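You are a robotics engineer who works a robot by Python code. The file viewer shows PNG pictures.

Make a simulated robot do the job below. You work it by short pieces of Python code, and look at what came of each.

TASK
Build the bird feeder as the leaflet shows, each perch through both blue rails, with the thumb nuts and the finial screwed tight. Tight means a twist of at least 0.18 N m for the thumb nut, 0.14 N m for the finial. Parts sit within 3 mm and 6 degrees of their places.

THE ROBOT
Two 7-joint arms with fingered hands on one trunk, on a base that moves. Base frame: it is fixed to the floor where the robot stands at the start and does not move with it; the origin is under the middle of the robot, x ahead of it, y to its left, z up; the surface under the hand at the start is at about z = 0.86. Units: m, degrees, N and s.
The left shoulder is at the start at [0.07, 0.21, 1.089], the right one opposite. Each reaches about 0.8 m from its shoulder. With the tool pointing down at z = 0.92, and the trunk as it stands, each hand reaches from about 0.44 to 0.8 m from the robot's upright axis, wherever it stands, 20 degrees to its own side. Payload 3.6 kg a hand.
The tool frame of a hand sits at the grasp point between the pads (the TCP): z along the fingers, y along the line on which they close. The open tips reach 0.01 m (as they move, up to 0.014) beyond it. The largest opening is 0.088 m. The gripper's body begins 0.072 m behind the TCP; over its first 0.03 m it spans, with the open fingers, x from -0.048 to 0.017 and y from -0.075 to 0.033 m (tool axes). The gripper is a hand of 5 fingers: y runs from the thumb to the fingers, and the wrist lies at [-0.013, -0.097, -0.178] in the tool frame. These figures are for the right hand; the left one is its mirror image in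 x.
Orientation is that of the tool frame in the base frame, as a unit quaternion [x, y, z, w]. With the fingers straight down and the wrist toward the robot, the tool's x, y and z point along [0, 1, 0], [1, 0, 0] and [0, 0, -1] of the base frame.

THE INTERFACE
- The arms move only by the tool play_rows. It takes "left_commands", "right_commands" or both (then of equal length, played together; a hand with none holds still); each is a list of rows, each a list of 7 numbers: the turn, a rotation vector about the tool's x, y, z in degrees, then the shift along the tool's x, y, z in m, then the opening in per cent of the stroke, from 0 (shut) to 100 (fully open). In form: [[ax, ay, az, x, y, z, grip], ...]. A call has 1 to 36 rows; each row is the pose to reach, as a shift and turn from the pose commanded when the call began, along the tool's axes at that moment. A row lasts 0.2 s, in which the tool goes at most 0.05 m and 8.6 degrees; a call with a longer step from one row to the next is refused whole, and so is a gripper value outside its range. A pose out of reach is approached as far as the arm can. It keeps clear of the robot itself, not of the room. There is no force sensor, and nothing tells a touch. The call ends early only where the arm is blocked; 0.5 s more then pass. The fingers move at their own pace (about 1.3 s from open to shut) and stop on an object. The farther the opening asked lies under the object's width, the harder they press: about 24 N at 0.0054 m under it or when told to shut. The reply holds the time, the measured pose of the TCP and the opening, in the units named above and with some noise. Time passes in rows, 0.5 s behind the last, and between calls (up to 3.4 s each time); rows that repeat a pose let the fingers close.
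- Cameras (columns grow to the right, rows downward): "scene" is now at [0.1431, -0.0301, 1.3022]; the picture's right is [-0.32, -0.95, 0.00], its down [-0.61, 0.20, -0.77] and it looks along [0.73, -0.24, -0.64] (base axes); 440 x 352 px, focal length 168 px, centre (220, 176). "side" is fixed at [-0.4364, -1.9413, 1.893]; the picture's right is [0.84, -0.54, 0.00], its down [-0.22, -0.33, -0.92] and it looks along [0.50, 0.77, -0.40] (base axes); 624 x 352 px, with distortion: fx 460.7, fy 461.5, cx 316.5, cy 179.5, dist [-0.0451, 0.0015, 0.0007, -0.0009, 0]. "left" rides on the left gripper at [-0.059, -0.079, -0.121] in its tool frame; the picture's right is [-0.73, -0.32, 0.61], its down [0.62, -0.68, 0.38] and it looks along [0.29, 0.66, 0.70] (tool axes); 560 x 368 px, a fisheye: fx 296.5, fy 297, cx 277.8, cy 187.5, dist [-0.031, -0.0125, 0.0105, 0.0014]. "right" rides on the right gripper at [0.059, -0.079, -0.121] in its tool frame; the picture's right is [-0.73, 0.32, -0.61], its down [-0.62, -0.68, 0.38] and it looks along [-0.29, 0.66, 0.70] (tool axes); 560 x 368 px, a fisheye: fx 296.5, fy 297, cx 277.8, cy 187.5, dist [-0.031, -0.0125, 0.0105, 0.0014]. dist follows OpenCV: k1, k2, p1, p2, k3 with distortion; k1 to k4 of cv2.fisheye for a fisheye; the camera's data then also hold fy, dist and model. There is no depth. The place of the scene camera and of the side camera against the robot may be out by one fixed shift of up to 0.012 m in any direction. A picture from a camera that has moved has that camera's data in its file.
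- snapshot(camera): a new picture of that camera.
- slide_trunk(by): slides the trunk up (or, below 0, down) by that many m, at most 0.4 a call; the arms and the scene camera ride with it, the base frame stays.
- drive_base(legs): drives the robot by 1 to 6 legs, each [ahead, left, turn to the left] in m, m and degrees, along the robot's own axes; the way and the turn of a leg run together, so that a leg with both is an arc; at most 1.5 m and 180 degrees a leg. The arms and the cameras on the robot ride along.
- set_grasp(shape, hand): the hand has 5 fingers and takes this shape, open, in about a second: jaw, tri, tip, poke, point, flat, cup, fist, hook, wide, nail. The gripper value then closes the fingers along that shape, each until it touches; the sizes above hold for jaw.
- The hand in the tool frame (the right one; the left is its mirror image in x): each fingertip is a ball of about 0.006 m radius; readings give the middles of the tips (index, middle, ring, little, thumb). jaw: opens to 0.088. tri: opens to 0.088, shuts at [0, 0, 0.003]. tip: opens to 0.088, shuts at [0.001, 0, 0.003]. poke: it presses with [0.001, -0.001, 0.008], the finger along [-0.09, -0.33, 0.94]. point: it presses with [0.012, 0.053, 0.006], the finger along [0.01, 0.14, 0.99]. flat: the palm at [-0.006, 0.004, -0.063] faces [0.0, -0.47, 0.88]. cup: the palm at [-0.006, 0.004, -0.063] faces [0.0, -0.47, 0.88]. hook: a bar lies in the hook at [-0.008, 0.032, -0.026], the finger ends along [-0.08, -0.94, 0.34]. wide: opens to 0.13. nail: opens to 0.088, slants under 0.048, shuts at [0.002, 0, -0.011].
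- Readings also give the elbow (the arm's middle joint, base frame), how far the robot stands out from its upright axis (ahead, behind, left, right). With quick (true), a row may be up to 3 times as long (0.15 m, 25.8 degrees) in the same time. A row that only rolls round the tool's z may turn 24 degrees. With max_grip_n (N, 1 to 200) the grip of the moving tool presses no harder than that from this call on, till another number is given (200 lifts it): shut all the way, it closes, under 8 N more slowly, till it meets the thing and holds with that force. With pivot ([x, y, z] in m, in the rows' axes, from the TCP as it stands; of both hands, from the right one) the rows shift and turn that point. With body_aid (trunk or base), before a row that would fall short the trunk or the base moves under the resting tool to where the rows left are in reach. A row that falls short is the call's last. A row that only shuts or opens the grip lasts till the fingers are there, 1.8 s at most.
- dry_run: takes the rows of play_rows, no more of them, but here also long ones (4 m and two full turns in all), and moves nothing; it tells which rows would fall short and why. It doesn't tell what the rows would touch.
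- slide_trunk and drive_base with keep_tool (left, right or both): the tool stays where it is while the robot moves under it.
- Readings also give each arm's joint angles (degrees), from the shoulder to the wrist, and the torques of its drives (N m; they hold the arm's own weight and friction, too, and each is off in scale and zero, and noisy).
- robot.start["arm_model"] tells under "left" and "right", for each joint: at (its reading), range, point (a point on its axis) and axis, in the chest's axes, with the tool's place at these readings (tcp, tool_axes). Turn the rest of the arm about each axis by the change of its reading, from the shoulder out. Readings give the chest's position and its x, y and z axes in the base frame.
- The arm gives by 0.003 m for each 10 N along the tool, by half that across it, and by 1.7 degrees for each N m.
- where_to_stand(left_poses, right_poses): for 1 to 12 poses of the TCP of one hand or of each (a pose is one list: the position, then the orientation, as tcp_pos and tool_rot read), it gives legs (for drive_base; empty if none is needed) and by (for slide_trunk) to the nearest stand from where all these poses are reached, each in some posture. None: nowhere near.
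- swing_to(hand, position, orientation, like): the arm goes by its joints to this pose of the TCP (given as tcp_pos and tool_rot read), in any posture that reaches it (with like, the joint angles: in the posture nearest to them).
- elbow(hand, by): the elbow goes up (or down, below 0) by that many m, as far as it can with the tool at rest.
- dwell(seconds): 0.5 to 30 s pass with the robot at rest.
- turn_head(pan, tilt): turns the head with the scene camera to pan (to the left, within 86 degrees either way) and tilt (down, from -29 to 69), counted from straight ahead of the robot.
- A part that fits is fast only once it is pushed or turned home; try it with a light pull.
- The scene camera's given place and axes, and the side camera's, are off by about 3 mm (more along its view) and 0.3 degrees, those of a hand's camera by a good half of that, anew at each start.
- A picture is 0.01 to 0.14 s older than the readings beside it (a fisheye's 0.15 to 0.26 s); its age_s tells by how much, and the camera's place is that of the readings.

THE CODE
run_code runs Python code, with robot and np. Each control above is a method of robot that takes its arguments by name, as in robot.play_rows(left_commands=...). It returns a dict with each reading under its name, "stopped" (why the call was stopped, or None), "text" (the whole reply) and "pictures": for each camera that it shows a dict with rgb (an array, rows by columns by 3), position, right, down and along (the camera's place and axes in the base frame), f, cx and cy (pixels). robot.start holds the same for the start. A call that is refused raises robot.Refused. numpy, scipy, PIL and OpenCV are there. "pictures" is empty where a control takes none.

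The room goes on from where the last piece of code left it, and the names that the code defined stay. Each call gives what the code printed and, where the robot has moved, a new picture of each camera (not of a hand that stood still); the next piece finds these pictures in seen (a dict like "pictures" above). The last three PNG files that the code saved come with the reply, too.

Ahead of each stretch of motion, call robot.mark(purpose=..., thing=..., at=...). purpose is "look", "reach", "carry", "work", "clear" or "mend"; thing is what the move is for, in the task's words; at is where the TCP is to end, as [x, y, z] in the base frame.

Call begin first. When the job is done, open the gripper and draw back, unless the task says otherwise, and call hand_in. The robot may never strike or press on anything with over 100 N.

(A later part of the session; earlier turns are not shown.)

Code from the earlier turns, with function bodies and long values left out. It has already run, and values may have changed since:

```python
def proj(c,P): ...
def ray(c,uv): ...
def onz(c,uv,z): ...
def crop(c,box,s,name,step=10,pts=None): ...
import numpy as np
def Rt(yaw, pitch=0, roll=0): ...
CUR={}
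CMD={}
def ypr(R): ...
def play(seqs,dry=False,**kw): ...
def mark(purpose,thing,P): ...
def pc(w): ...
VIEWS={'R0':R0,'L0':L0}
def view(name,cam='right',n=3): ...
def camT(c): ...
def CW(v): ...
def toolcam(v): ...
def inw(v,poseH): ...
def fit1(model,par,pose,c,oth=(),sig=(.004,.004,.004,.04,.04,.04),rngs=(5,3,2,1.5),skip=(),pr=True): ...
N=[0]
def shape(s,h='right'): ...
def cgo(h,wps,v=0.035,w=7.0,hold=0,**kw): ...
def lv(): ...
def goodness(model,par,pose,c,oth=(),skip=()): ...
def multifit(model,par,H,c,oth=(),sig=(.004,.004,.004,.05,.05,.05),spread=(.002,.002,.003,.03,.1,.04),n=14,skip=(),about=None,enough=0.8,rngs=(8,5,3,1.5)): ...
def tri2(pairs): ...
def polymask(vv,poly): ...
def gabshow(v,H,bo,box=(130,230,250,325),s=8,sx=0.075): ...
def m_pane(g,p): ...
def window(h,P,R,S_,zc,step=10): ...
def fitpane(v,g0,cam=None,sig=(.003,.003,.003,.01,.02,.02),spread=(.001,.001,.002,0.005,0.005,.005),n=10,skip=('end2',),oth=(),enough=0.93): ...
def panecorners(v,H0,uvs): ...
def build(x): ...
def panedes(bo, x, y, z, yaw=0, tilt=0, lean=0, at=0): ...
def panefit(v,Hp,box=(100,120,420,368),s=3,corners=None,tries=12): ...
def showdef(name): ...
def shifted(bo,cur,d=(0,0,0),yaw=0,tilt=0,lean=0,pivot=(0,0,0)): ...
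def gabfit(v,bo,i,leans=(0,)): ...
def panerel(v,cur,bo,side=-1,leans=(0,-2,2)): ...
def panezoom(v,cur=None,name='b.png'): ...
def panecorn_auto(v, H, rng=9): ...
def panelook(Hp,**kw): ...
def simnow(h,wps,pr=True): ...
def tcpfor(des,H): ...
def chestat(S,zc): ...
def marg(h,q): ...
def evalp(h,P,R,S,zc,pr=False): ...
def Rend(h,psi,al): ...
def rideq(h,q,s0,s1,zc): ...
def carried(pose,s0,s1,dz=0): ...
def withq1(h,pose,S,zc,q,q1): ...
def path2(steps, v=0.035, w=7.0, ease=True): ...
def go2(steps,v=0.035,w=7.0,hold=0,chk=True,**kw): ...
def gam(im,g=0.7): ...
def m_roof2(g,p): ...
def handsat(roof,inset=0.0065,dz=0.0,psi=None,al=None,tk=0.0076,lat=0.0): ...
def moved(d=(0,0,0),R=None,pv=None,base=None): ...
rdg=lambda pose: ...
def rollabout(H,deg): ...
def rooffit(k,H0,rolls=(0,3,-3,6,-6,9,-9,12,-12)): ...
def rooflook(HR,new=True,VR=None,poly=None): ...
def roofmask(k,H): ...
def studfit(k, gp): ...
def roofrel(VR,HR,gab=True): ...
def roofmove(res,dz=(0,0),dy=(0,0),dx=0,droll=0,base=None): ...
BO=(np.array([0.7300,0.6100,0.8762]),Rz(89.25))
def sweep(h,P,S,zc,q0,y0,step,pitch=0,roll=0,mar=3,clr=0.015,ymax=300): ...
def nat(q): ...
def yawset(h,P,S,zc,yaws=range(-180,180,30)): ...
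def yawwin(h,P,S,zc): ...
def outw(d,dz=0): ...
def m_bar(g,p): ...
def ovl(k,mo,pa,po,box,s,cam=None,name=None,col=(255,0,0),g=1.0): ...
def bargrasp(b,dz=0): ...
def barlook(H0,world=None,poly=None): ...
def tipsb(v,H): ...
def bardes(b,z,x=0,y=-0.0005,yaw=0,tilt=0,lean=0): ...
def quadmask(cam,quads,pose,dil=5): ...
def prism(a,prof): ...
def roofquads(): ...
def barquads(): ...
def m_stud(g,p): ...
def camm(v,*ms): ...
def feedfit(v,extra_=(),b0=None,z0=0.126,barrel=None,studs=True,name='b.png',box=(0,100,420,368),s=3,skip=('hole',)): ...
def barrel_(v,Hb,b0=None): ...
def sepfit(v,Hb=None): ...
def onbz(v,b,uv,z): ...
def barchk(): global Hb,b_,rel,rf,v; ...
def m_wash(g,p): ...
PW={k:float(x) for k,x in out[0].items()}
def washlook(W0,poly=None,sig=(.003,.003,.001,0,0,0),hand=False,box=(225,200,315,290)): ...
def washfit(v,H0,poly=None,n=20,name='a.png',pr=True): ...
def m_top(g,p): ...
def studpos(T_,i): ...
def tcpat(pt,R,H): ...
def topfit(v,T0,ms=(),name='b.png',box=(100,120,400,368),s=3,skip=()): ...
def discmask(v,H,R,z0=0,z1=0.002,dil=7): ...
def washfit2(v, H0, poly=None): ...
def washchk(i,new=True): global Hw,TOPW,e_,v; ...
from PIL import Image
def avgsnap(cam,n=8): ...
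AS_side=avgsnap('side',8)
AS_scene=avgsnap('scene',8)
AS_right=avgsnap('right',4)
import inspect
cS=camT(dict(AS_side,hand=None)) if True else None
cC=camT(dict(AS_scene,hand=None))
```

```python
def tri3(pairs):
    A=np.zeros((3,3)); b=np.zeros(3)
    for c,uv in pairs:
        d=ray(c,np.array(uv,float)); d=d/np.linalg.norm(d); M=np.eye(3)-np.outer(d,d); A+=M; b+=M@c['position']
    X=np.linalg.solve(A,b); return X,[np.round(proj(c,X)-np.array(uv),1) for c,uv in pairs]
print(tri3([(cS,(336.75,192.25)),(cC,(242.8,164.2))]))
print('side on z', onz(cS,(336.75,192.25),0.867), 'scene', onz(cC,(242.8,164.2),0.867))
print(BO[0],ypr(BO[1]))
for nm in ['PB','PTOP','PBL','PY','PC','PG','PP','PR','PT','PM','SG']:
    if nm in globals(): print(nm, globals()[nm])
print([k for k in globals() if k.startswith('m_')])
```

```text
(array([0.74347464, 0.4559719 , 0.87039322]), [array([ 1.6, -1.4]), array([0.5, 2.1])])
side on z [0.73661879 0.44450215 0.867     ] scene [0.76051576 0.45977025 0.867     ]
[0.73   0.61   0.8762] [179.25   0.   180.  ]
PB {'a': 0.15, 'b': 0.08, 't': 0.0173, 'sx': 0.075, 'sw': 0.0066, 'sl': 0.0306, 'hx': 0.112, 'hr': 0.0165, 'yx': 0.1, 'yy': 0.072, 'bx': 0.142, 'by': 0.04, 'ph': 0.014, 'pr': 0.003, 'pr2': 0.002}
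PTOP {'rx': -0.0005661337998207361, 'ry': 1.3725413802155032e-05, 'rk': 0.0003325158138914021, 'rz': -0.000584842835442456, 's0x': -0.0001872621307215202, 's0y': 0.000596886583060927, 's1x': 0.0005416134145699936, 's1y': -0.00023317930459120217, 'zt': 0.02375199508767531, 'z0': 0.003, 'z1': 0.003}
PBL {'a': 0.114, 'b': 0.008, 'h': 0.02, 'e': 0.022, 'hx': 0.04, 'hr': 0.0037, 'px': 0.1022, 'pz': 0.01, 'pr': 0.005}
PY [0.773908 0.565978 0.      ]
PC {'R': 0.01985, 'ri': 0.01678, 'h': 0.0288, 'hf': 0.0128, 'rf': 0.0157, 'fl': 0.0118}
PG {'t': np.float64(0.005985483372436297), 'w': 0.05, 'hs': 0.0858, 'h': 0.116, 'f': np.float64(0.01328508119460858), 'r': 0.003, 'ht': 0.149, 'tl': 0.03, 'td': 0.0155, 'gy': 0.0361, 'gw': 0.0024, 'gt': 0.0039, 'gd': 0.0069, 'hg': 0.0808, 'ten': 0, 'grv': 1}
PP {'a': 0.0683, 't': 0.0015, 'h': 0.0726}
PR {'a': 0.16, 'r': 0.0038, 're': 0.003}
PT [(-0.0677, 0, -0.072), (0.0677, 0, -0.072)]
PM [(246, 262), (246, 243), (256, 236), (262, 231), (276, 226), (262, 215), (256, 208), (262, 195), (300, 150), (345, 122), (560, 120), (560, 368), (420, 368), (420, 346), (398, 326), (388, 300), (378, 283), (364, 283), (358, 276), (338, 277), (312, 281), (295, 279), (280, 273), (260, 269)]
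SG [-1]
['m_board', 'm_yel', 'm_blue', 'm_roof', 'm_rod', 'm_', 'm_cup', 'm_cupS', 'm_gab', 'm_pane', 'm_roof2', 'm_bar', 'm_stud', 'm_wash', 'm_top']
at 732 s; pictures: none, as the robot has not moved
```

```python
showdef('simnow'); showdef('check'); showdef('play'); showdef('pc')
wps=[((0.731,0.50,1.04),Rt(16,0,0),0,0.02),((0.735,0.44,1.02),Rt(18,0,0),pc(0.032),0.03),((0.738,0.422,0.925),Rt(20,0,0),pc(0.032),0.03)]
print(simnow('right',wps+[((0.738,0.45,0.875),Rt(0,0,0),pc(0.032),0.03),((0.738,0.45,0.858),Rt(0,0,0),pc(0.032),0.03)]))
```

```text
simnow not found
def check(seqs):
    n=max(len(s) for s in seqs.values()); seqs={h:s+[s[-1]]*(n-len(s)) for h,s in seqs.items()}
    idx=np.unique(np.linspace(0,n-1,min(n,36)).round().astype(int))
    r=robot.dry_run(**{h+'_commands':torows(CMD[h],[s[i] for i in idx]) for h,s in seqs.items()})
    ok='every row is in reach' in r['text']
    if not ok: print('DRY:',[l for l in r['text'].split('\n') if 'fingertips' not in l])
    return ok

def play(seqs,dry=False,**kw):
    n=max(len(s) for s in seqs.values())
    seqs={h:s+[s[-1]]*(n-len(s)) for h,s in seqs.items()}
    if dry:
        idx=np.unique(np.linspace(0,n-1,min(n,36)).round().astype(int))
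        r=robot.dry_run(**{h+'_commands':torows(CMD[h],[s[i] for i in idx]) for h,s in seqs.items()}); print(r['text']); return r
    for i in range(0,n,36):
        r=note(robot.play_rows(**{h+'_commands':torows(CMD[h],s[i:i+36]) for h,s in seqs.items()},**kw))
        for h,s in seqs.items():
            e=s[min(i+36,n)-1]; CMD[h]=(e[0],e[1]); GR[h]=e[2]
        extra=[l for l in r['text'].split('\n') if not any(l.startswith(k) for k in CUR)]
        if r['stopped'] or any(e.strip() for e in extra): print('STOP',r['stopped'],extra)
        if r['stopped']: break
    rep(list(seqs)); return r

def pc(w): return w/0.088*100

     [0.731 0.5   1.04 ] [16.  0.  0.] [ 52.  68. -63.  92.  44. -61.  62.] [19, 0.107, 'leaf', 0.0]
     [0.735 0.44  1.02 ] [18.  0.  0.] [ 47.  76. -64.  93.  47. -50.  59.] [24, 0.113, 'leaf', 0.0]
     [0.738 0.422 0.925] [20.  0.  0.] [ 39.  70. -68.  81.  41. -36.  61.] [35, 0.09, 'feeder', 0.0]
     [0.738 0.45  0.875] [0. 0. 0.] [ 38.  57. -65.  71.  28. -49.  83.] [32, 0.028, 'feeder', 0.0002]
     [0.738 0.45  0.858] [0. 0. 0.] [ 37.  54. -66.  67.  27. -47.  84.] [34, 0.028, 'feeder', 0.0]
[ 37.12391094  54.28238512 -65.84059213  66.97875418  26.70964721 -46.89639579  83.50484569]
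at 732 s; pictures: none, as the robot has not moved
```

```python
mark('mend','washer',(0.738,0.422,0.925))
r=cgo('right',wps,w=8,hold=4)
N[0]+=1; v=lv(); view(v,'right',4); print(v)
c=CW(v); uv=proj(c,np.array([0.74,0.455,0.867])); print(uv)
x,y=int(uv[0]),int(uv[1])
Image.fromarray(VIEWS[v]['rgb']).crop((x-50,y-50,x+50,y+50)).resize((1000,1000),Image.BICUBIC).save('a.png'); print(x-50,y-50)
```

```text
right P [0.7358 0.4202 0.9231] ypr [19.86 -0.25  0.03] err mm [-2.2 -1.8 -1.9] open 0.032 
   q [36.6, 72.0, -66.4, 83.4, 39.5, -36.1, 63.0] tq [8.91, 8.85, 5.16, 0.69, -0.26, 0.22, 0.1] elbow [0.49  0.181 1.249] clear {'feeder': 0.093}
   stand [ 0.028  0.417 45.2  ] chest z 1.3408 t 735.0
v215
[194.17465984 218.91598474]
144 168
at 735 s; pictures: scene, right, side, a.png
```

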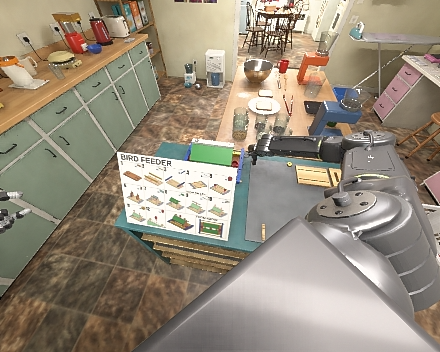

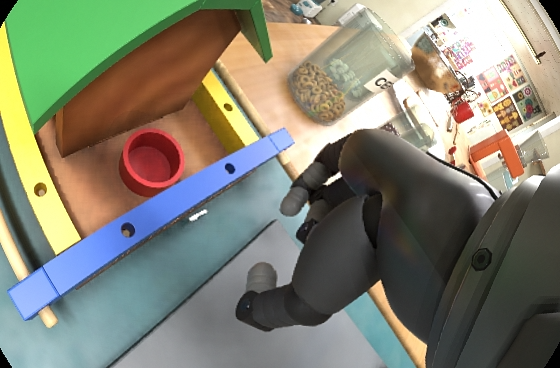

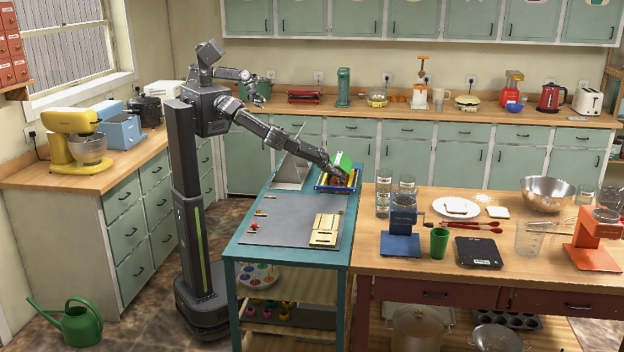

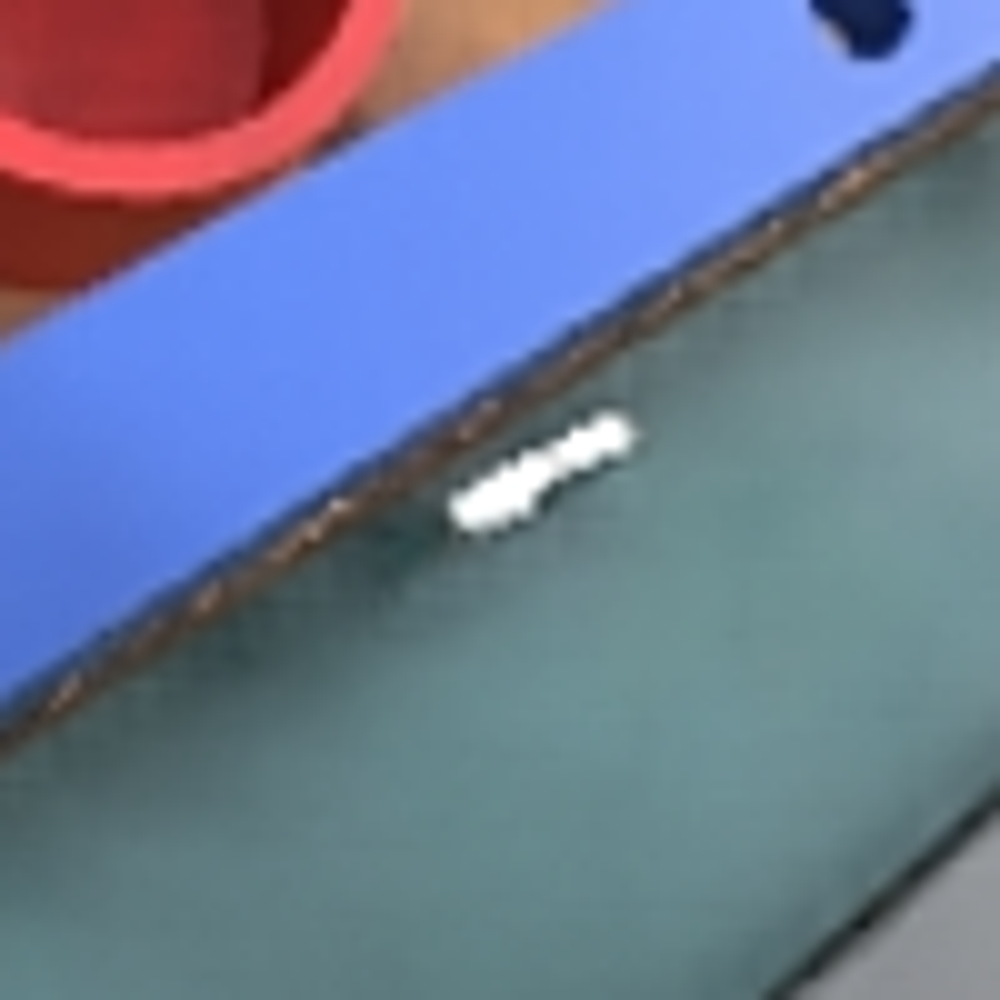

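```python
c=CW('v215'); print(c['position'])
def px(x,y,x0=144,y0=168,s=10): return (x0+x/s-0.5,y0+y/s-0.5)
for nm,p in [('L',(447,510)),('R',(638,430)),('Lup',(470,488)),('Ldn',(485,535)),('Mup',(540,450)),('Mdn',(548,488)),('Rup',(610,412)),('Rdn',(620,450))]:
    print(nm,[np.round(onz(c,px(*p),z),4) for z in (0.858,0.868,0.878)])
print('board bottom edge',[np.round(onz(c,px(*p),0.858),4) for p in [(10,755),(440,462),(990,118)]])
print('rail top outer edge',[np.round(onz(c,px(*p),0.896),4) for p in [(10,705),(440,418),(990,62)]])
print('rail top inner edge',[np.round(onz(c,px(*p),0.896),4) for p in [(10,330),(610,5)]])
print('mat edge',[np.round(onz(c,px(*p),0.867),4) for p in [(800,995),(995,815)]])
print(VIEWS['v215']['tips'])
Pt,Rt_=toolcam('v215'); print(Pt,ypr(Rt_))
```

```text
[0.64277671 0.45009283 1.04467076]
L [array([0.7411, 0.4579, 0.858 ]), array([0.7359, 0.4575, 0.868 ]), array([0.7306, 0.4571, 0.878 ])]
R [array([0.7582, 0.4549, 0.858 ]), array([0.752 , 0.4546, 0.868 ]), array([0.7458, 0.4543, 0.878 ])]
Lup [array([0.7437, 0.4583, 0.858 ]), array([0.7383, 0.4578, 0.868 ]), array([0.7329, 0.4574, 0.878 ])]
Ldn [array([0.7425, 0.4549, 0.858 ]), array([0.7372, 0.4547, 0.868 ]), array([0.7318, 0.4544, 0.878 ])]
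Mup [array([0.7503, 0.4577, 0.858 ]), array([0.7445, 0.4573, 0.868 ]), array([0.7388, 0.4569, 0.878 ])]
Mdn [array([0.749 , 0.4551, 0.858 ]), array([0.7433, 0.4549, 0.868 ]), array([0.7376, 0.4546, 0.878 ])]
Rup [array([0.7571, 0.4571, 0.858 ]), array([0.7509, 0.4567, 0.868 ]), array([0.7448, 0.4564, 0.878 ])]
Rdn [array([0.7559, 0.4544, 0.858 ]), array([0.7498, 0.4542, 0.868 ]), array([0.7438, 0.4539, 0.878 ])]
board bottom edge [array([0.7034, 0.461 , 0.858 ]), array([0.7429, 0.461 , 0.858 ]), array([0.8037, 0.4597, 0.858 ])]
rail top outer edge [array([0.6927, 0.4609, 0.896 ]), array([0.7241, 0.4608, 0.896 ]), array([0.7738, 0.4609, 0.896 ])]
rail top inner edge [array([0.7047, 0.4777, 0.896 ]), array([0.7506, 0.4767, 0.896 ])]
mat edge [array([0.7364, 0.4171, 0.867 ]), array([0.7581, 0.4175, 0.867 ])]
[[ 0.0015  0.0219 -0.0098]
 [-0.0067 -0.0026 -0.0394]
 [-0.021  -0.0061 -0.0477]
 [-0.0296 -0.007  -0.0525]
 [ 0.0011 -0.0238 -0.0103]]
[0.73655537 0.42100017 0.92362666] [19.93059113 -0.33041717  0.1165537 ]
at 735 s; pictures: none, as the robot has not moved
```

```python
ims=[]
for k in ['v204','v205','v206','v207','v208','v209','v210','v211','v212','v213']:
    t=VIEWS[k]['tips']; print(k, np.round(t[0]*1000,1), np.round(t[4]*1000,1), np.round(VIEWS[k]['tcp'][0],4) if isinstance(VIEWS[k]['tcp'],tuple) else '')
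    ims.append(np.array(Image.fromarray(VIEWS[k]['rgb']).crop((240,195,310,285)).resize((280,360),Image.BICUBIC)))
Image.fromarray(np.vstack([np.hstack(ims[:5]),np.hstack(ims[5:])])).save('a.png')
```

```text
v204 [ 2.6 10.8 -9.9] [  1.4 -15.2 -11.2] [0.6495 0.0354 0.8953]
v205 [ 1.9 11.5 -9.9] [  1.3 -15.1 -11.3] [0.7336 0.6857 1.0263]
v206 [ 1.9 11.5 -9.9] [  1.3 -15.1 -11.3] [0.7318 0.6839 1.0259]
v207 [ 1.9 11.5 -9.9] [  1.3 -15.1 -11.3] [0.7331 0.6834 1.0251]
v208 [  2.7  11.2 -10.5] [  3.1 -14.8 -10.4] [0.7323 0.6865 1.024 ]
v209 [  2.7  11.2 -10.5] [  1.8 -15.2 -10.9] [0.7325 0.6845 1.0214]
v210 [ 1.2 20.4 -9.7] [  1.2 -22.2 -11.7] [0.7322 0.6815 1.0467]
v211 [ 1.2 20.4 -9.7] [  1.2 -22.2 -11.7] [0.4171 0.2597 0.8912]
v212 [  1.3  21.2 -10.7] [  1.2 -22.2 -11.7] [0.4178 0.2639 0.8644]
v213 [  3.2  12.1 -10.8] [  2.4 -15.1 -10.4] [0.4211 0.2625 0.8977]
at 735 s; pictures: a.png
```

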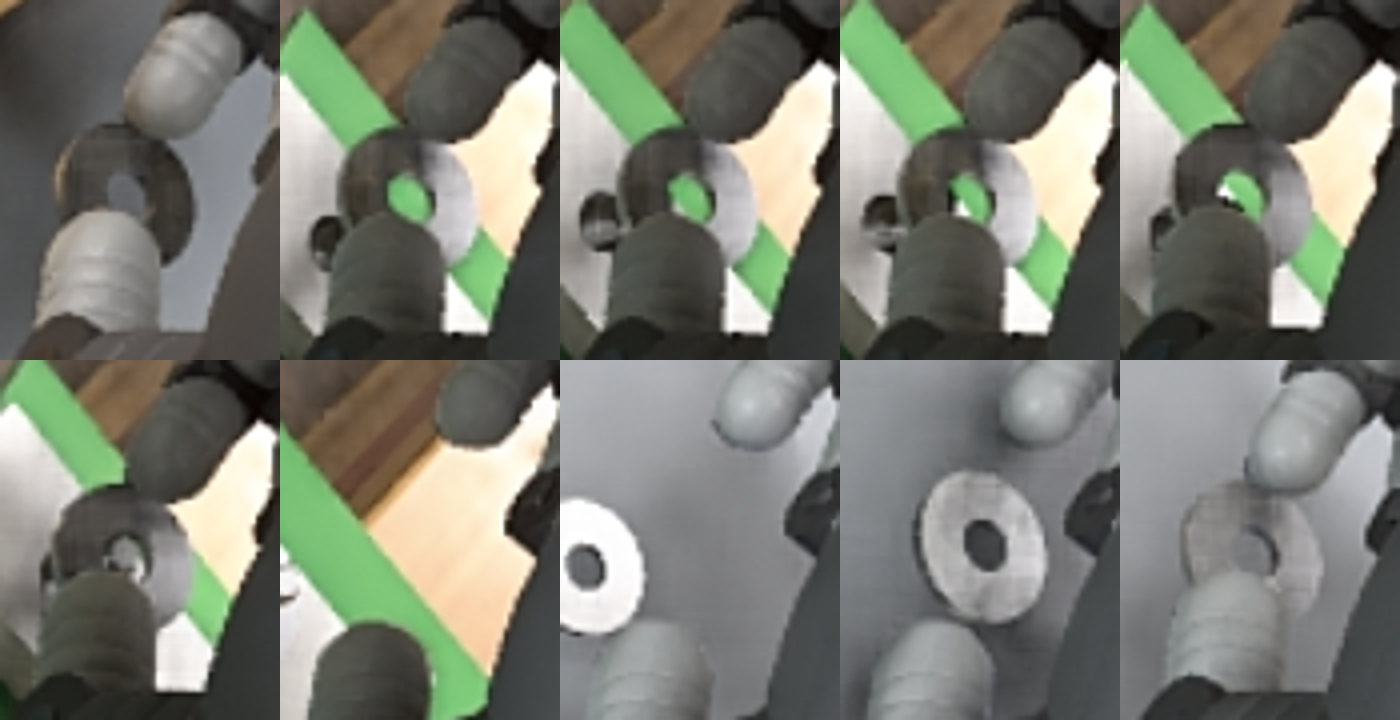

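```python
print({k:(np.round(np.array(v)*1000,1) if 'tip' in k else None) for k,v in CUR.items() if 'tip' in k})
print(np.round(Rt(0,0,30),3))
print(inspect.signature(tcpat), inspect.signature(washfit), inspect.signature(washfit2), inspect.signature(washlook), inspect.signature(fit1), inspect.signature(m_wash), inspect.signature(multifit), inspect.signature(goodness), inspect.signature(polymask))
for k in ['tcpat','fit1','shape','retarget','toward']: showdef(k)
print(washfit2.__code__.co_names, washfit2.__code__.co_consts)
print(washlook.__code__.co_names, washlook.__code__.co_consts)
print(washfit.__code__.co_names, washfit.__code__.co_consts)
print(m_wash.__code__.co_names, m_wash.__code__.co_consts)
# stored views of the right hand in the tip shape
for k,v_ in VIEWS.items():
    if v_.get('hand')=='right' and 'tips' in v_:
        t=np.array(v_['tips'])
        if t[1][2]<-0.02 and t[0][2]>-0.004 and t[0][1]<0.03: print(k,np.round(t[0]*1000,1),np.round(t[4]*1000,1))
```

```text
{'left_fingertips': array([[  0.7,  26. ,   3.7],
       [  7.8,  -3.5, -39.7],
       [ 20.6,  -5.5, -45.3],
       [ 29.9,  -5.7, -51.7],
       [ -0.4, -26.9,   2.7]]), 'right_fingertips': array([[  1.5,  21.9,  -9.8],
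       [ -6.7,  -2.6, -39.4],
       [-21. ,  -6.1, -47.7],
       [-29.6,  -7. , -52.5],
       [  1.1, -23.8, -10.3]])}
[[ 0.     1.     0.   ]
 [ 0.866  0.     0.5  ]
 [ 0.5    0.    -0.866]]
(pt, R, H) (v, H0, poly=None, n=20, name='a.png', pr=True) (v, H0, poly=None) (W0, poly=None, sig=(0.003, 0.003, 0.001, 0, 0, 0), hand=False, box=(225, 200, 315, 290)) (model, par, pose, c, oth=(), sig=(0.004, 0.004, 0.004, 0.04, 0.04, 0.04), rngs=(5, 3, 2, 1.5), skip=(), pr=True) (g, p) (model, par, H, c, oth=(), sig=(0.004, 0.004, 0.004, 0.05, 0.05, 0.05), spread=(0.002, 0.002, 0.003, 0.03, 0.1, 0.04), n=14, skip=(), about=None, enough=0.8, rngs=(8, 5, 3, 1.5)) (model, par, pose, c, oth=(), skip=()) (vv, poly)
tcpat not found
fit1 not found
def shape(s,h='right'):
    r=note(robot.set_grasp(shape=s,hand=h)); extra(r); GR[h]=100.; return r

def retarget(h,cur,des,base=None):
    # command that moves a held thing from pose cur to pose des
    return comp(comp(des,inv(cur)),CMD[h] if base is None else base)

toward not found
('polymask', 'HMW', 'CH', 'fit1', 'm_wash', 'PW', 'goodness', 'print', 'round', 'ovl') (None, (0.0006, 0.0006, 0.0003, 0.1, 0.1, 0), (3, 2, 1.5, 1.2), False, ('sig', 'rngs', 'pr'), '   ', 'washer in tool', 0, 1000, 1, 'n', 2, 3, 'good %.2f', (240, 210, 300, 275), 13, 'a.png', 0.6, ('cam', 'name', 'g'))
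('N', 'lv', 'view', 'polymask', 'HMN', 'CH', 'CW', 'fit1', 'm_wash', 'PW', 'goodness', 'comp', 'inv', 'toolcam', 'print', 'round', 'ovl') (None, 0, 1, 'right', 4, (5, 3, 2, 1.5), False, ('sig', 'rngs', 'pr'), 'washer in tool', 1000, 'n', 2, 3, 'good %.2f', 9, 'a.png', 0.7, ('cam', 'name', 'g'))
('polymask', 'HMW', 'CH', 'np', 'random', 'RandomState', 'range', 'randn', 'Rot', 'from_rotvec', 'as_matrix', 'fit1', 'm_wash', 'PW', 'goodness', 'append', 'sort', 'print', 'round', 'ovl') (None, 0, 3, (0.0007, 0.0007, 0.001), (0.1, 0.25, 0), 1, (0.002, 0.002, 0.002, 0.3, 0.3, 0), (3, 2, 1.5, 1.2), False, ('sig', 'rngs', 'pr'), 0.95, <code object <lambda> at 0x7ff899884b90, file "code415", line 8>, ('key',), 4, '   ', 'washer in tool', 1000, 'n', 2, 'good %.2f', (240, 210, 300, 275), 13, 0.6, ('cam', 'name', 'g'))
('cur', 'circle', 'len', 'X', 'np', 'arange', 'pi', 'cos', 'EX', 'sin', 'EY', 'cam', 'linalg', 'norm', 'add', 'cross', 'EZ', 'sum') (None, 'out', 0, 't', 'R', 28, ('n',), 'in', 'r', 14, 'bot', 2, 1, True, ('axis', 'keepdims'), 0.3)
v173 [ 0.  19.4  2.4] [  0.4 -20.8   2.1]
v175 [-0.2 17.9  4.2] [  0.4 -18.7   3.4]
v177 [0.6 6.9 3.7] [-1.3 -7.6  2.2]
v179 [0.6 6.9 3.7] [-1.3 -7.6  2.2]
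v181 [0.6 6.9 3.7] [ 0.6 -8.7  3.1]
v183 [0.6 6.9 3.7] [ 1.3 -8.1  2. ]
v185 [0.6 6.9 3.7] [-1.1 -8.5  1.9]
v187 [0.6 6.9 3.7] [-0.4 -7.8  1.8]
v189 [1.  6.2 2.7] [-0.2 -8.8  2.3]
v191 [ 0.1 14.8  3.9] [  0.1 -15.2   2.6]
at 735 s; pictures: none, as the robot has not moved
```

```python
HT=np.array([0.0002,0,0.0032])
Rw=Rt(-1,0,28)
WS=np.array([0.742,0.456,0.868])
Pp=WS+np.array([0.0015,-0.008,0.012])-Rw@HT
wps=[(Pp+np.array([0,-0.008,0.014]),Rw,pc(0.034),0.02),(Pp,Rw,pc(0.034),0.008)]
simnow('right',wps+[(WS-Rw@HT,Rw,pc(0.034)),((0.742,0.42,0.876),Rt(-1,0,0),pc(0.034))])
mark('mend','washer',WS-Rw@HT)
shape('tip')
r=cgo('right',wps,w=7,hold=4)
N[0]+=1; v=lv(); view(v,'right',4); print(v, np.round(VIEWS[v]['tips'][[0,4]]*1000,1))
c=CW(v); uv=proj(c,WS); print(uv)
x,y=int(uv[0]),int(uv[1])
Image.fromarray(VIEWS[v]['rgb']).crop((x-50,y-50,x+50,y+50)).resize((1000,1000),Image.BICUBIC).save('a.png'); print(x-50,y-50)
```

```text
[0.743 0.438 0.897] [-1.  0. 28.] [ 23.  65. -54.  74.  30. -19.  97.] [50, 0.092, 'feeder', 0.0001]
     [0.743 0.446 0.883] [-1.  0. 28.] [ 24.  62. -54.  70.  28. -18.  97.] [62, 0.08, 'table', 0.0001]
     [0.742 0.454 0.871] [-1.  0. 28.] [ 24.  60. -54.  68.  27. -18.  97.] [63, 0.068, 'table', 0.0]
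     [0.742 0.42  0.876] [-1.  0.  0.] [ 35.  60. -63.  72.  28. -47.  83.] [34, 0.057, 'feeder', 0.0]
right P [0.7432 0.4447 0.8805] ypr [-1.03 -0.13 27.77] err mm [-0.3 -1.6 -2.2] open 0.034 
   q [22.3, 63.8, -54.3, 72.0, 25.7, -18.3, 100.4] tq [7.9, 10.05, 4.28, 1.08, -0.12, 0.33, 0.13] elbow [0.469 0.188 1.201] clear {'table': 0.08, 'feeder': 0.093}
   stand [ 0.028  0.417 45.2  ] chest z 1.3413 t 738.9
v216 [[  0.2  22.4   3.3]
 [  0.3 -24.2   2.6]]
[246.30788697 248.70045922]
196 198
at 739 s; pictures: scene, right, side, a.png
```

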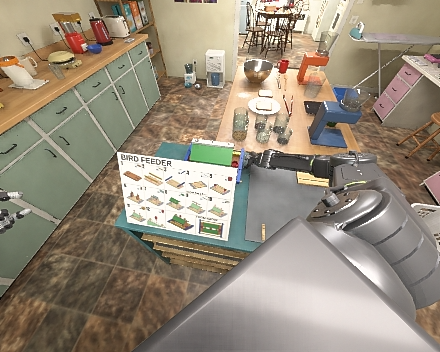

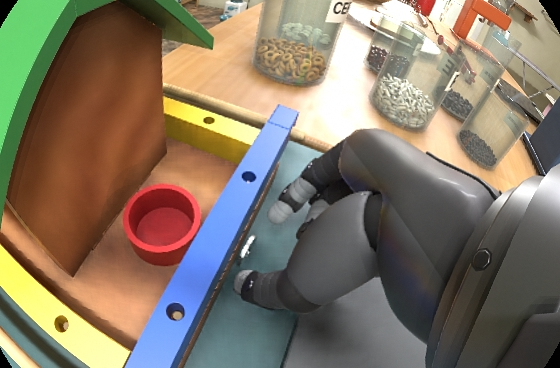

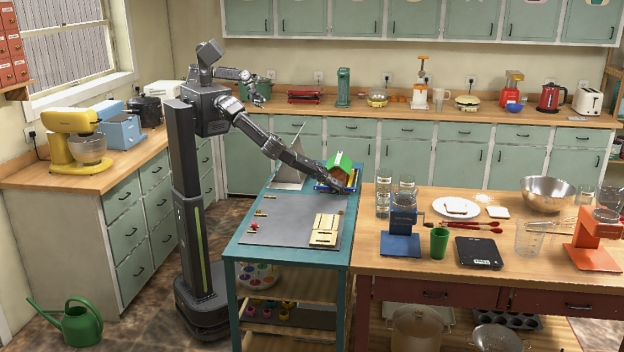

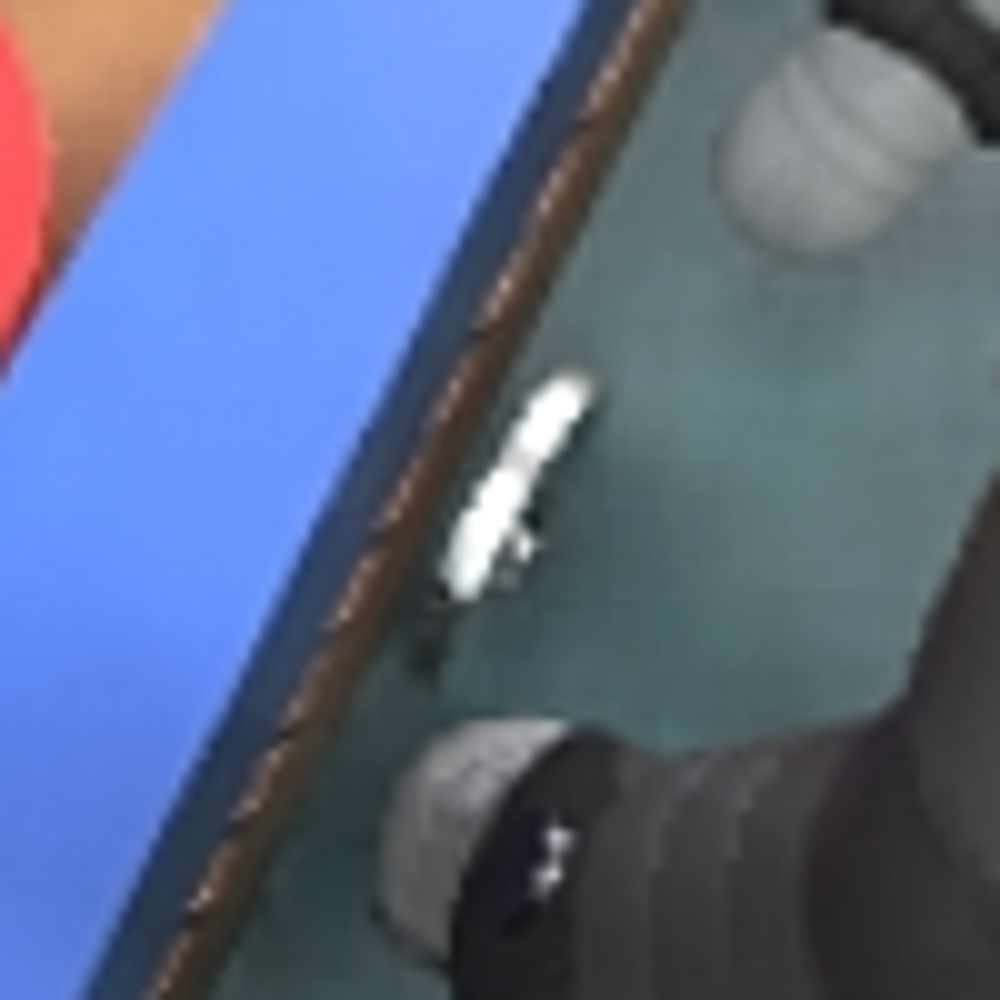

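```python
v='v216'; c=CW(v); print(c['position'])
def px(x,y,x0=196,y0=198,s=10): return (x0+x/s-0.5,y0+y/s-0.5)
for nm,p in [('far',(582,372)),('near',(418,680)),('hole',(515,555))]:
    print(nm,[np.round(onz(c,px(*p),z),4) for z in (0.863,0.868,0.873)])
print('board bottom edge',[np.round(onz(c,px(*p),0.858),4) for p in [(700,5),(455,470),(215,995)]])
print('rail top outer edge',[np.round(onz(c,px(*p),0.896),4) for p in [(583,5),(335,490),(82,995)]])
Pt,Rt_=toolcam(v); print(Pt,ypr(Rt_))
tp=[Pt+Rt_@t for t in VIEWS[v]['tips'][[0,4]]]; print('tips',np.round(tp,4))
from PIL import ImageDraw
def drawpts(v,box,s,sets,name='a.png',g=0.7):
    im=Image.fromarray((255*(VIEWS[v]['rgb']/255.)**g).astype(np.uint8)).crop(box); im=im.resize((im.width*s,im.height*s),Image.BICUBIC); d=ImageDraw.Draw(im)
    for c,X,col in sets:
        for p in X:
            q=proj(c,np.array(p)); x=(q[0]+0.5-box[0])*s; y=(q[1]+0.5-box[1])*s; d.ellipse((x-2,y-2,x+2,y+2),fill=col)
    im.save(name)
def ring(C0,n,R,k=24):
    n=np.array(n,float); n/=np.linalg.norm(n); a=np.cross(n,[0.3,0.1,0.9]); a/=np.linalg.norm(a); b=np.cross(n,a)
    return [np.array(C0)+R*(np.cos(t)*a+np.sin(t)*b) for t in np.arange(k)*2*np.pi/k]
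def ballring(c,C0,r=0.006): return ring(C0,np.array(C0)-c['position'],r)
nW=np.array([np.sin(np.radians(2)),1,0]); W0=np.array([0.7415,0.4562,0.868])
drawpts(v,(196,198,296,298),10,[(c,ring(W0+nW*0.00115,nW,0.0099),(255,0,0)),(c,ring(W0-nW*0.00115,nW,0.0099),(255,255,0)),(c,ring(W0-nW*0.00115,nW,0.0034,10),(255,255,0)),(c,ballring(c,tp[0]),(0,255,0)),(c,ballring(c,tp[1]),(0,255,0))])
```

```text
[0.66533429 0.44303245 1.0142941 ]
far [array([0.7552, 0.4559, 0.863 ]), array([0.7523, 0.4554, 0.868 ]), array([0.7493, 0.455 , 0.873 ])]
near [array([0.7326, 0.4572, 0.863 ]), array([0.7304, 0.4567, 0.868 ]), array([0.7281, 0.4562, 0.873 ])]
hole [array([0.7422, 0.4551, 0.863 ]), array([0.7397, 0.4547, 0.868 ]), array([0.7371, 0.4543, 0.873 ])]
board bottom edge [array([0.7882, 0.4592, 0.858 ]), array([0.7485, 0.4608, 0.858 ]), array([0.7123, 0.4606, 0.858 ])]
rail top outer edge [array([0.7556, 0.4607, 0.896 ]), array([0.725, 0.461, 0.896]), array([0.6985, 0.4613, 0.896 ])]
[0.74394816 0.44534565 0.87973185] [-0.95472122 -0.16070788 27.85342766]
tips [[0.7664 0.4467 0.8768]
 [0.7198 0.4472 0.8776]]
at 739 s; pictures: a.png
```

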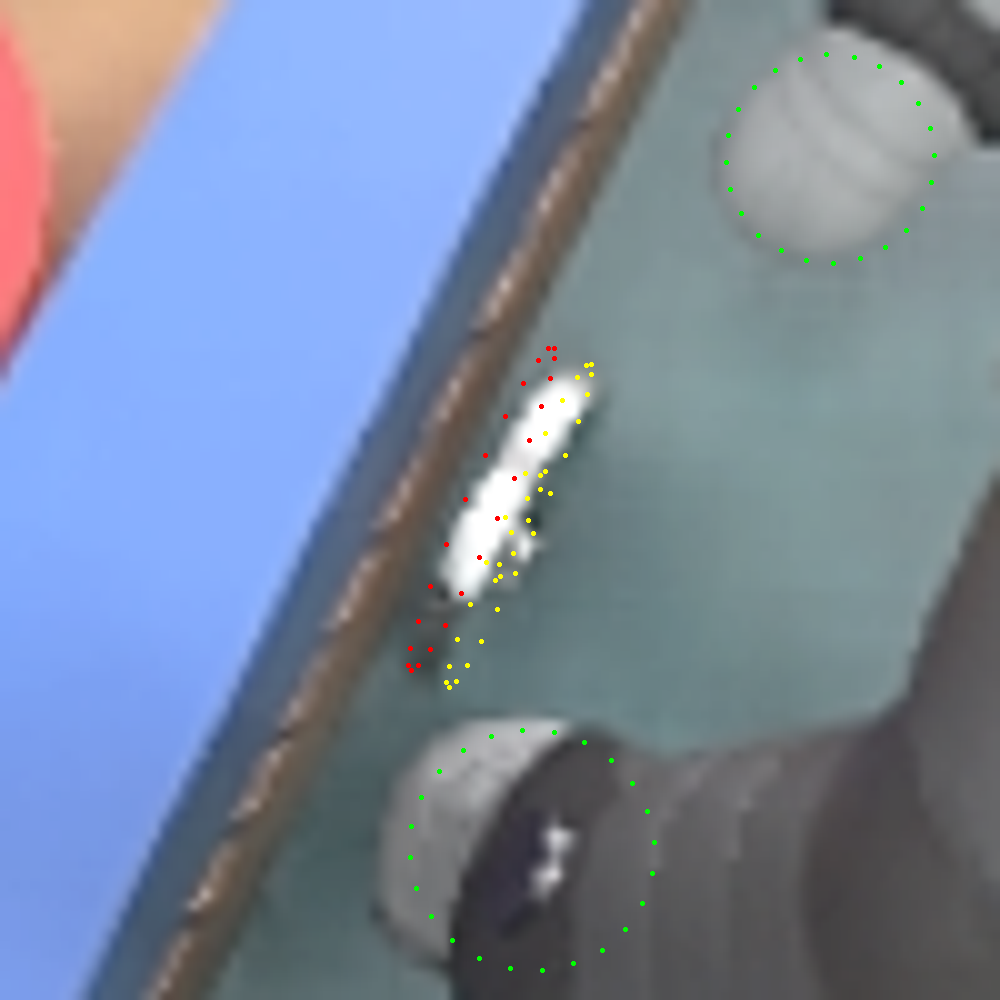

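```python
for v in ['v215','v216']:
    c=CW(v); im=VIEWS[v]['rgb'].astype(float)
    out=[]
    for uu in (0.69,0.77):
        p=proj(c,np.array([uu,0.4685+(0.73-uu)*0.013,0.896])); x,y=int(round(p[0])),int(round(p[1]))
        sub=im[y-14:y+15,x-14:x+15]; blue=(sub[...,2]-sub[...,0])
        import scipy.ndimage as ndi
        m=(blue<0.55*np.median(blue[blue>60])); lab,n=ndi.label(m); l=lab[14,14] if lab[14,14] else np.bincount(lab[10:19,10:19].ravel())[1:].argmax()+1
        yy,xx=np.nonzero(ndi.binary_fill_holes(lab==l)); out.append(onz(c,(xx.mean()+x-14,yy.mean()+y-14),0.896))
        print(v,len(xx),np.round(out[-1],4))
    d=np.linalg.norm(out[1]-out[0]); print('sep',d,'-> rail top z',c['position'][2]-(c['position'][2]-0.896)*0.08/d)
```

```text
v215 162 [0.6871 0.4693 0.896 ]
v215 47 [0.7667 0.4686 0.896 ]
sep 0.07965215259920069 -> rail top z 0.8953507427472457
v216 248 [0.6873 0.4692 0.896 ]
Traceback (most recent call last):
  File "code443", line 8, in <module>
    m=(blue<0.55*np.median(blue[blue>60])); lab,n=ndi.label(m); l=lab[14,14] if lab[14,14] else np.bincount(lab[10:19,10:19].ravel())[1:].argmax()+1
                                                                                                ~~~~~~~~~~~~~~~~~~~~~~~~~~~~~~~~~~~~~~~~~~~~~~~~^^
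ValueError: attempt to get argmax of an empty sequence
at 739 s; pictures: none, as the robot has not moved
```

```python
Pg=CMD['right'][0]+np.array([-0.0012,0.0058,-0.0088])
r=cgo('right',[(Pg,Rw,pc(0.034),0.004)],hold=4)
N[0]+=1; v=lv(); view(v,'right',4); c=CW(v)
Pt,Rt_=toolcam(v); tp=[Pt+Rt_@t for t in VIEWS[v]['tips'][[0,4]]]; print(v,'tips',np.round(tp,4))
nW=np.array([np.sin(np.radians(4)),1,0]); W0=np.array([0.7412,0.4560,0.868])
wall=[(u_,0.4608-(u_-0.73)*0.013,z_) for u_ in np.arange(0.70,0.79,0.005) for z_ in (0.858,0.896)]
drawpts(v,(210,180,320,290),9,[(c,ring(W0+nW*0.00115,nW,0.0099),(255,0,0)),(c,ring(W0-nW*0.00115,nW,0.0099),(255,255,0)),(c,ballring(c,tp[0]),(0,255,0)),(c,ballring(c,tp[1]),(0,255,0)),(c,wall,(255,0,255))])
```

```text
right P [0.742  0.4516 0.8722] ypr [-1.03 -0.13 27.77] err mm [-0.2 -0.6 -1.7] open 0.034 
   q [22.4, 62.0, -54.0, 70.3, 24.9, -18.2, 100.2] tq [8.6, 9.62, 4.29, 0.96, -0.14, 0.35, 0.12] elbow [0.468 0.194 1.195] clear {'table': 0.072, 'feeder': 0.088}
   stand [ 0.028  0.417 45.2  ] chest z 1.3413 t 740.8
v217 tips [[0.7648 0.4522 0.8688]
 [0.7182 0.4527 0.8697]]
at 741 s; pictures: scene, right, side, a.png
```

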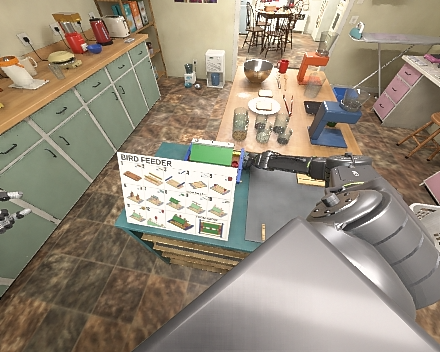

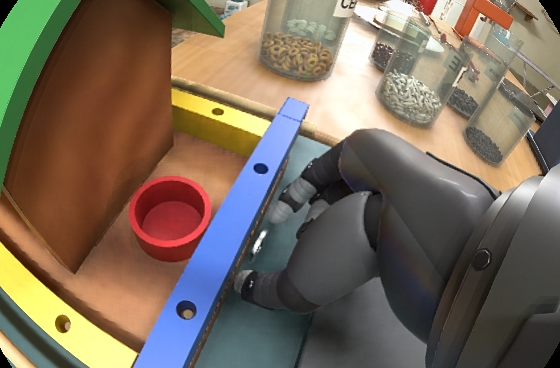

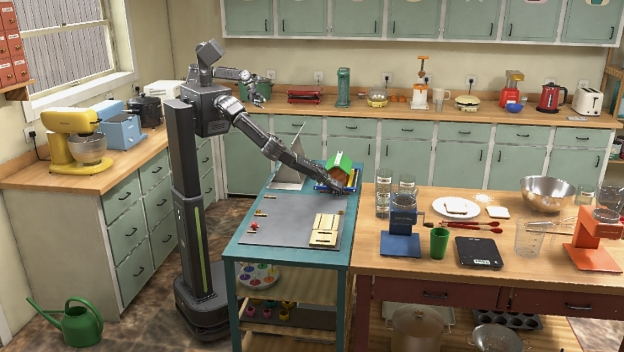

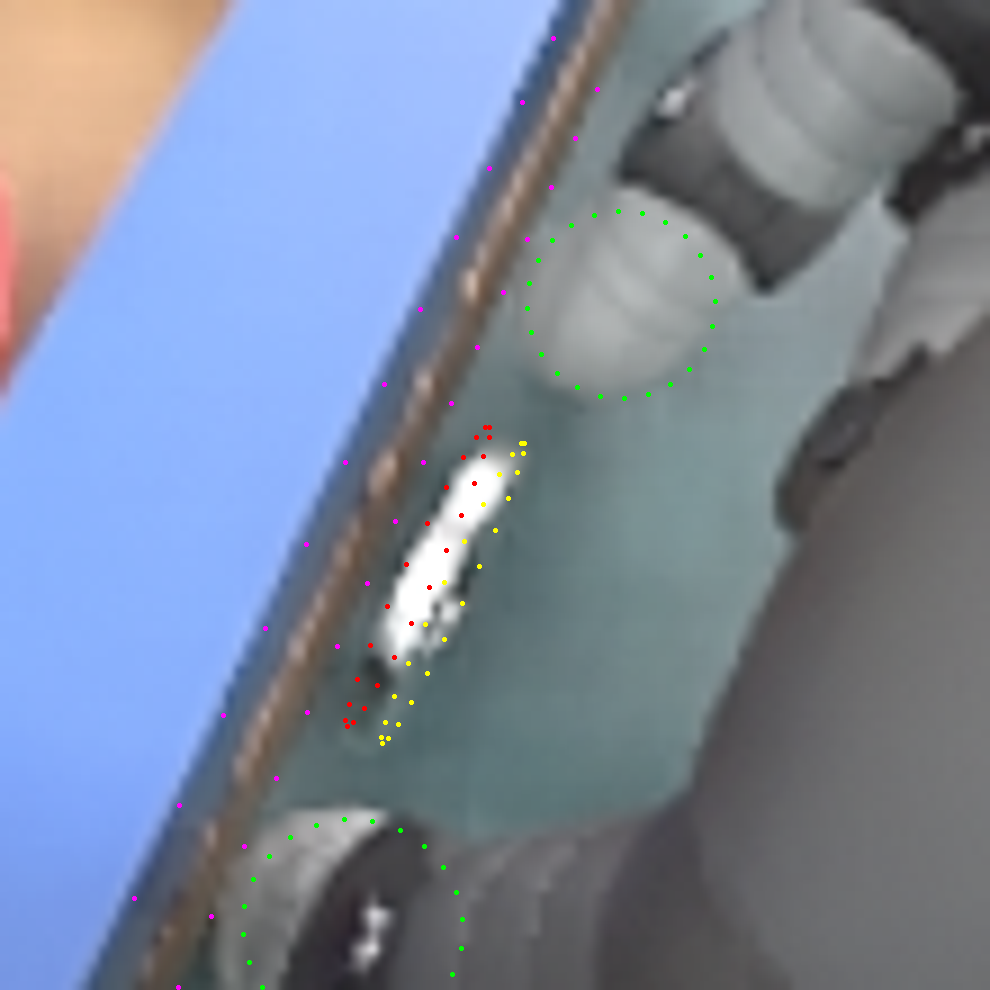

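```python
Pg=CMD['right'][0]+np.array([-0.0004,0.0013,-0.0010])
s=[(Pg,Rw,pc(0.034))]*3+[(Pg,Rw,0)]*3
r=play({'right':s},max_grip_n=5)
N[0]+=1; v=lv(); view(v,'right',4); c=CW(v)
Pt,Rt_=toolcam(v); tp=[Pt+Rt_@t for t in VIEWS[v]['tips'][[0,4]]]; print(v,'tips',np.round(tp,4),np.round(VIEWS[v]['tips'][[0,4]]*1000,1))
drawpts(v,(210,180,320,290),9,[(c,ring(W0+nW*0.00115,nW,0.0099),(255,0,0)),(c,ring(W0-nW*0.00115,nW,0.0099),(255,255,0)),(c,ballring(c,tp[0]),(0,255,0)),(c,ballring(c,tp[1]),(0,255,0)),(c,wall,(255,0,255))])
```

```text
right P [0.7407 0.4509 0.8707] ypr [-1.03 -0.13 27.77] err mm [-1.1 -2.5 -2.2] open 0.011 
   q [22.2, 61.8, -53.8, 70.3, 24.5, -18.3, 100.3] tq [9.03, 8.47, 4.5, 1.56, -0.11, 0.59, 0.17] elbow [0.467 0.196 1.196] clear {'table': 0.071, 'feeder': 0.088}
   stand [ 0.028  0.417 45.2  ] chest z 1.3413 t 743.1
v218 tips [[0.7507 0.4526 0.8678]
 [0.7313 0.4513 0.8676]] [[  0.6   9.2   2.6]
 [ -0.9 -10.2   2.1]]
at 743 s; pictures: scene, right, side, a.png
```

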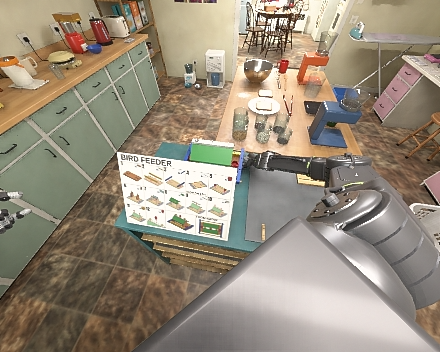

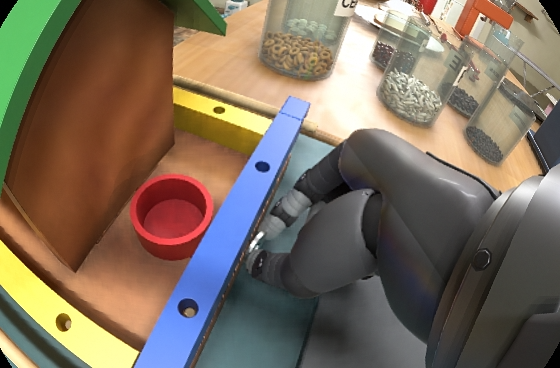

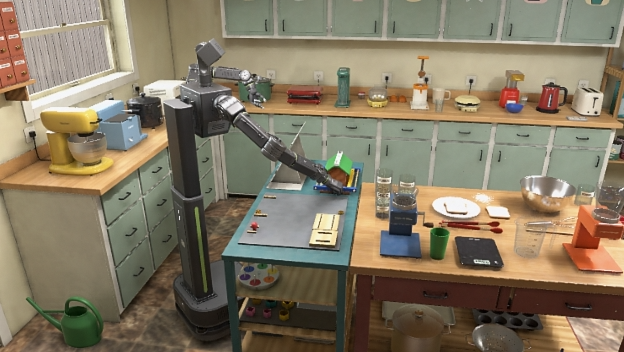

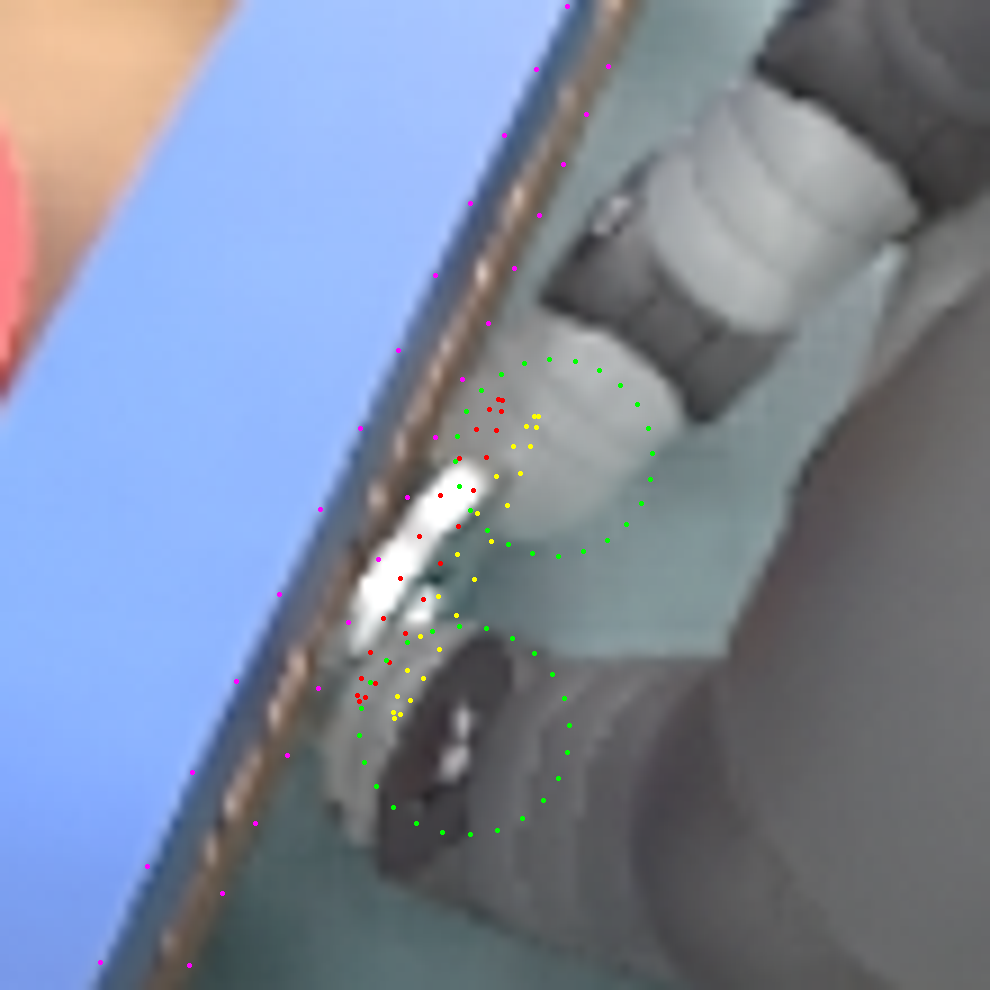

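```python
Pg=CMD['right'][0]+np.array([0,-0.015,0.003])
r=cgo('right',[(Pg,Rw,0,0.004)],hold=4)
N[0]+=1; v=lv(); view(v,'right',4); c=CW(v)
Pt,Rt_=toolcam(v); tp=[Pt+Rt_@t for t in VIEWS[v]['tips'][[0,4]]]; print(v,'tips',np.round(tp,4),np.round(VIEWS[v]['tips'][[0,4]]*1000,1))
drawpts(v,(190,180,300,290),9,[(c,ring(W0+nW*0.00115,nW,0.0099),(255,0,0)),(c,ring(W0-nW*0.00115,nW,0.0099),(255,255,0)),(c,wall,(255,0,255))])
```

```text
right P [0.7409 0.4369 0.8744] ypr [-1.03 -0.13 27.77] err mm [-0.9 -1.5 -1.5] open 0.0 
   q [20.6, 63.9, -53.2, 71.5, 24.8, -17.2, 100.9] tq [7.91, 9.98, 4.71, 0.88, -0.08, 0.28, 0.15] elbow [0.467 0.186 1.199] clear {'table': 0.075, 'feeder': 0.101}
   stand [ 0.028  0.417 45.2  ] chest z 1.3413 t 745.7
v219 tips [[0.7459 0.4431 0.8735]
 [0.7377 0.4405 0.8722]] [[ 3.2  3.4  3.4]
 [ 0.2 -4.7  3.3]]
at 746 s; pictures: scene, right, side, a.png
```

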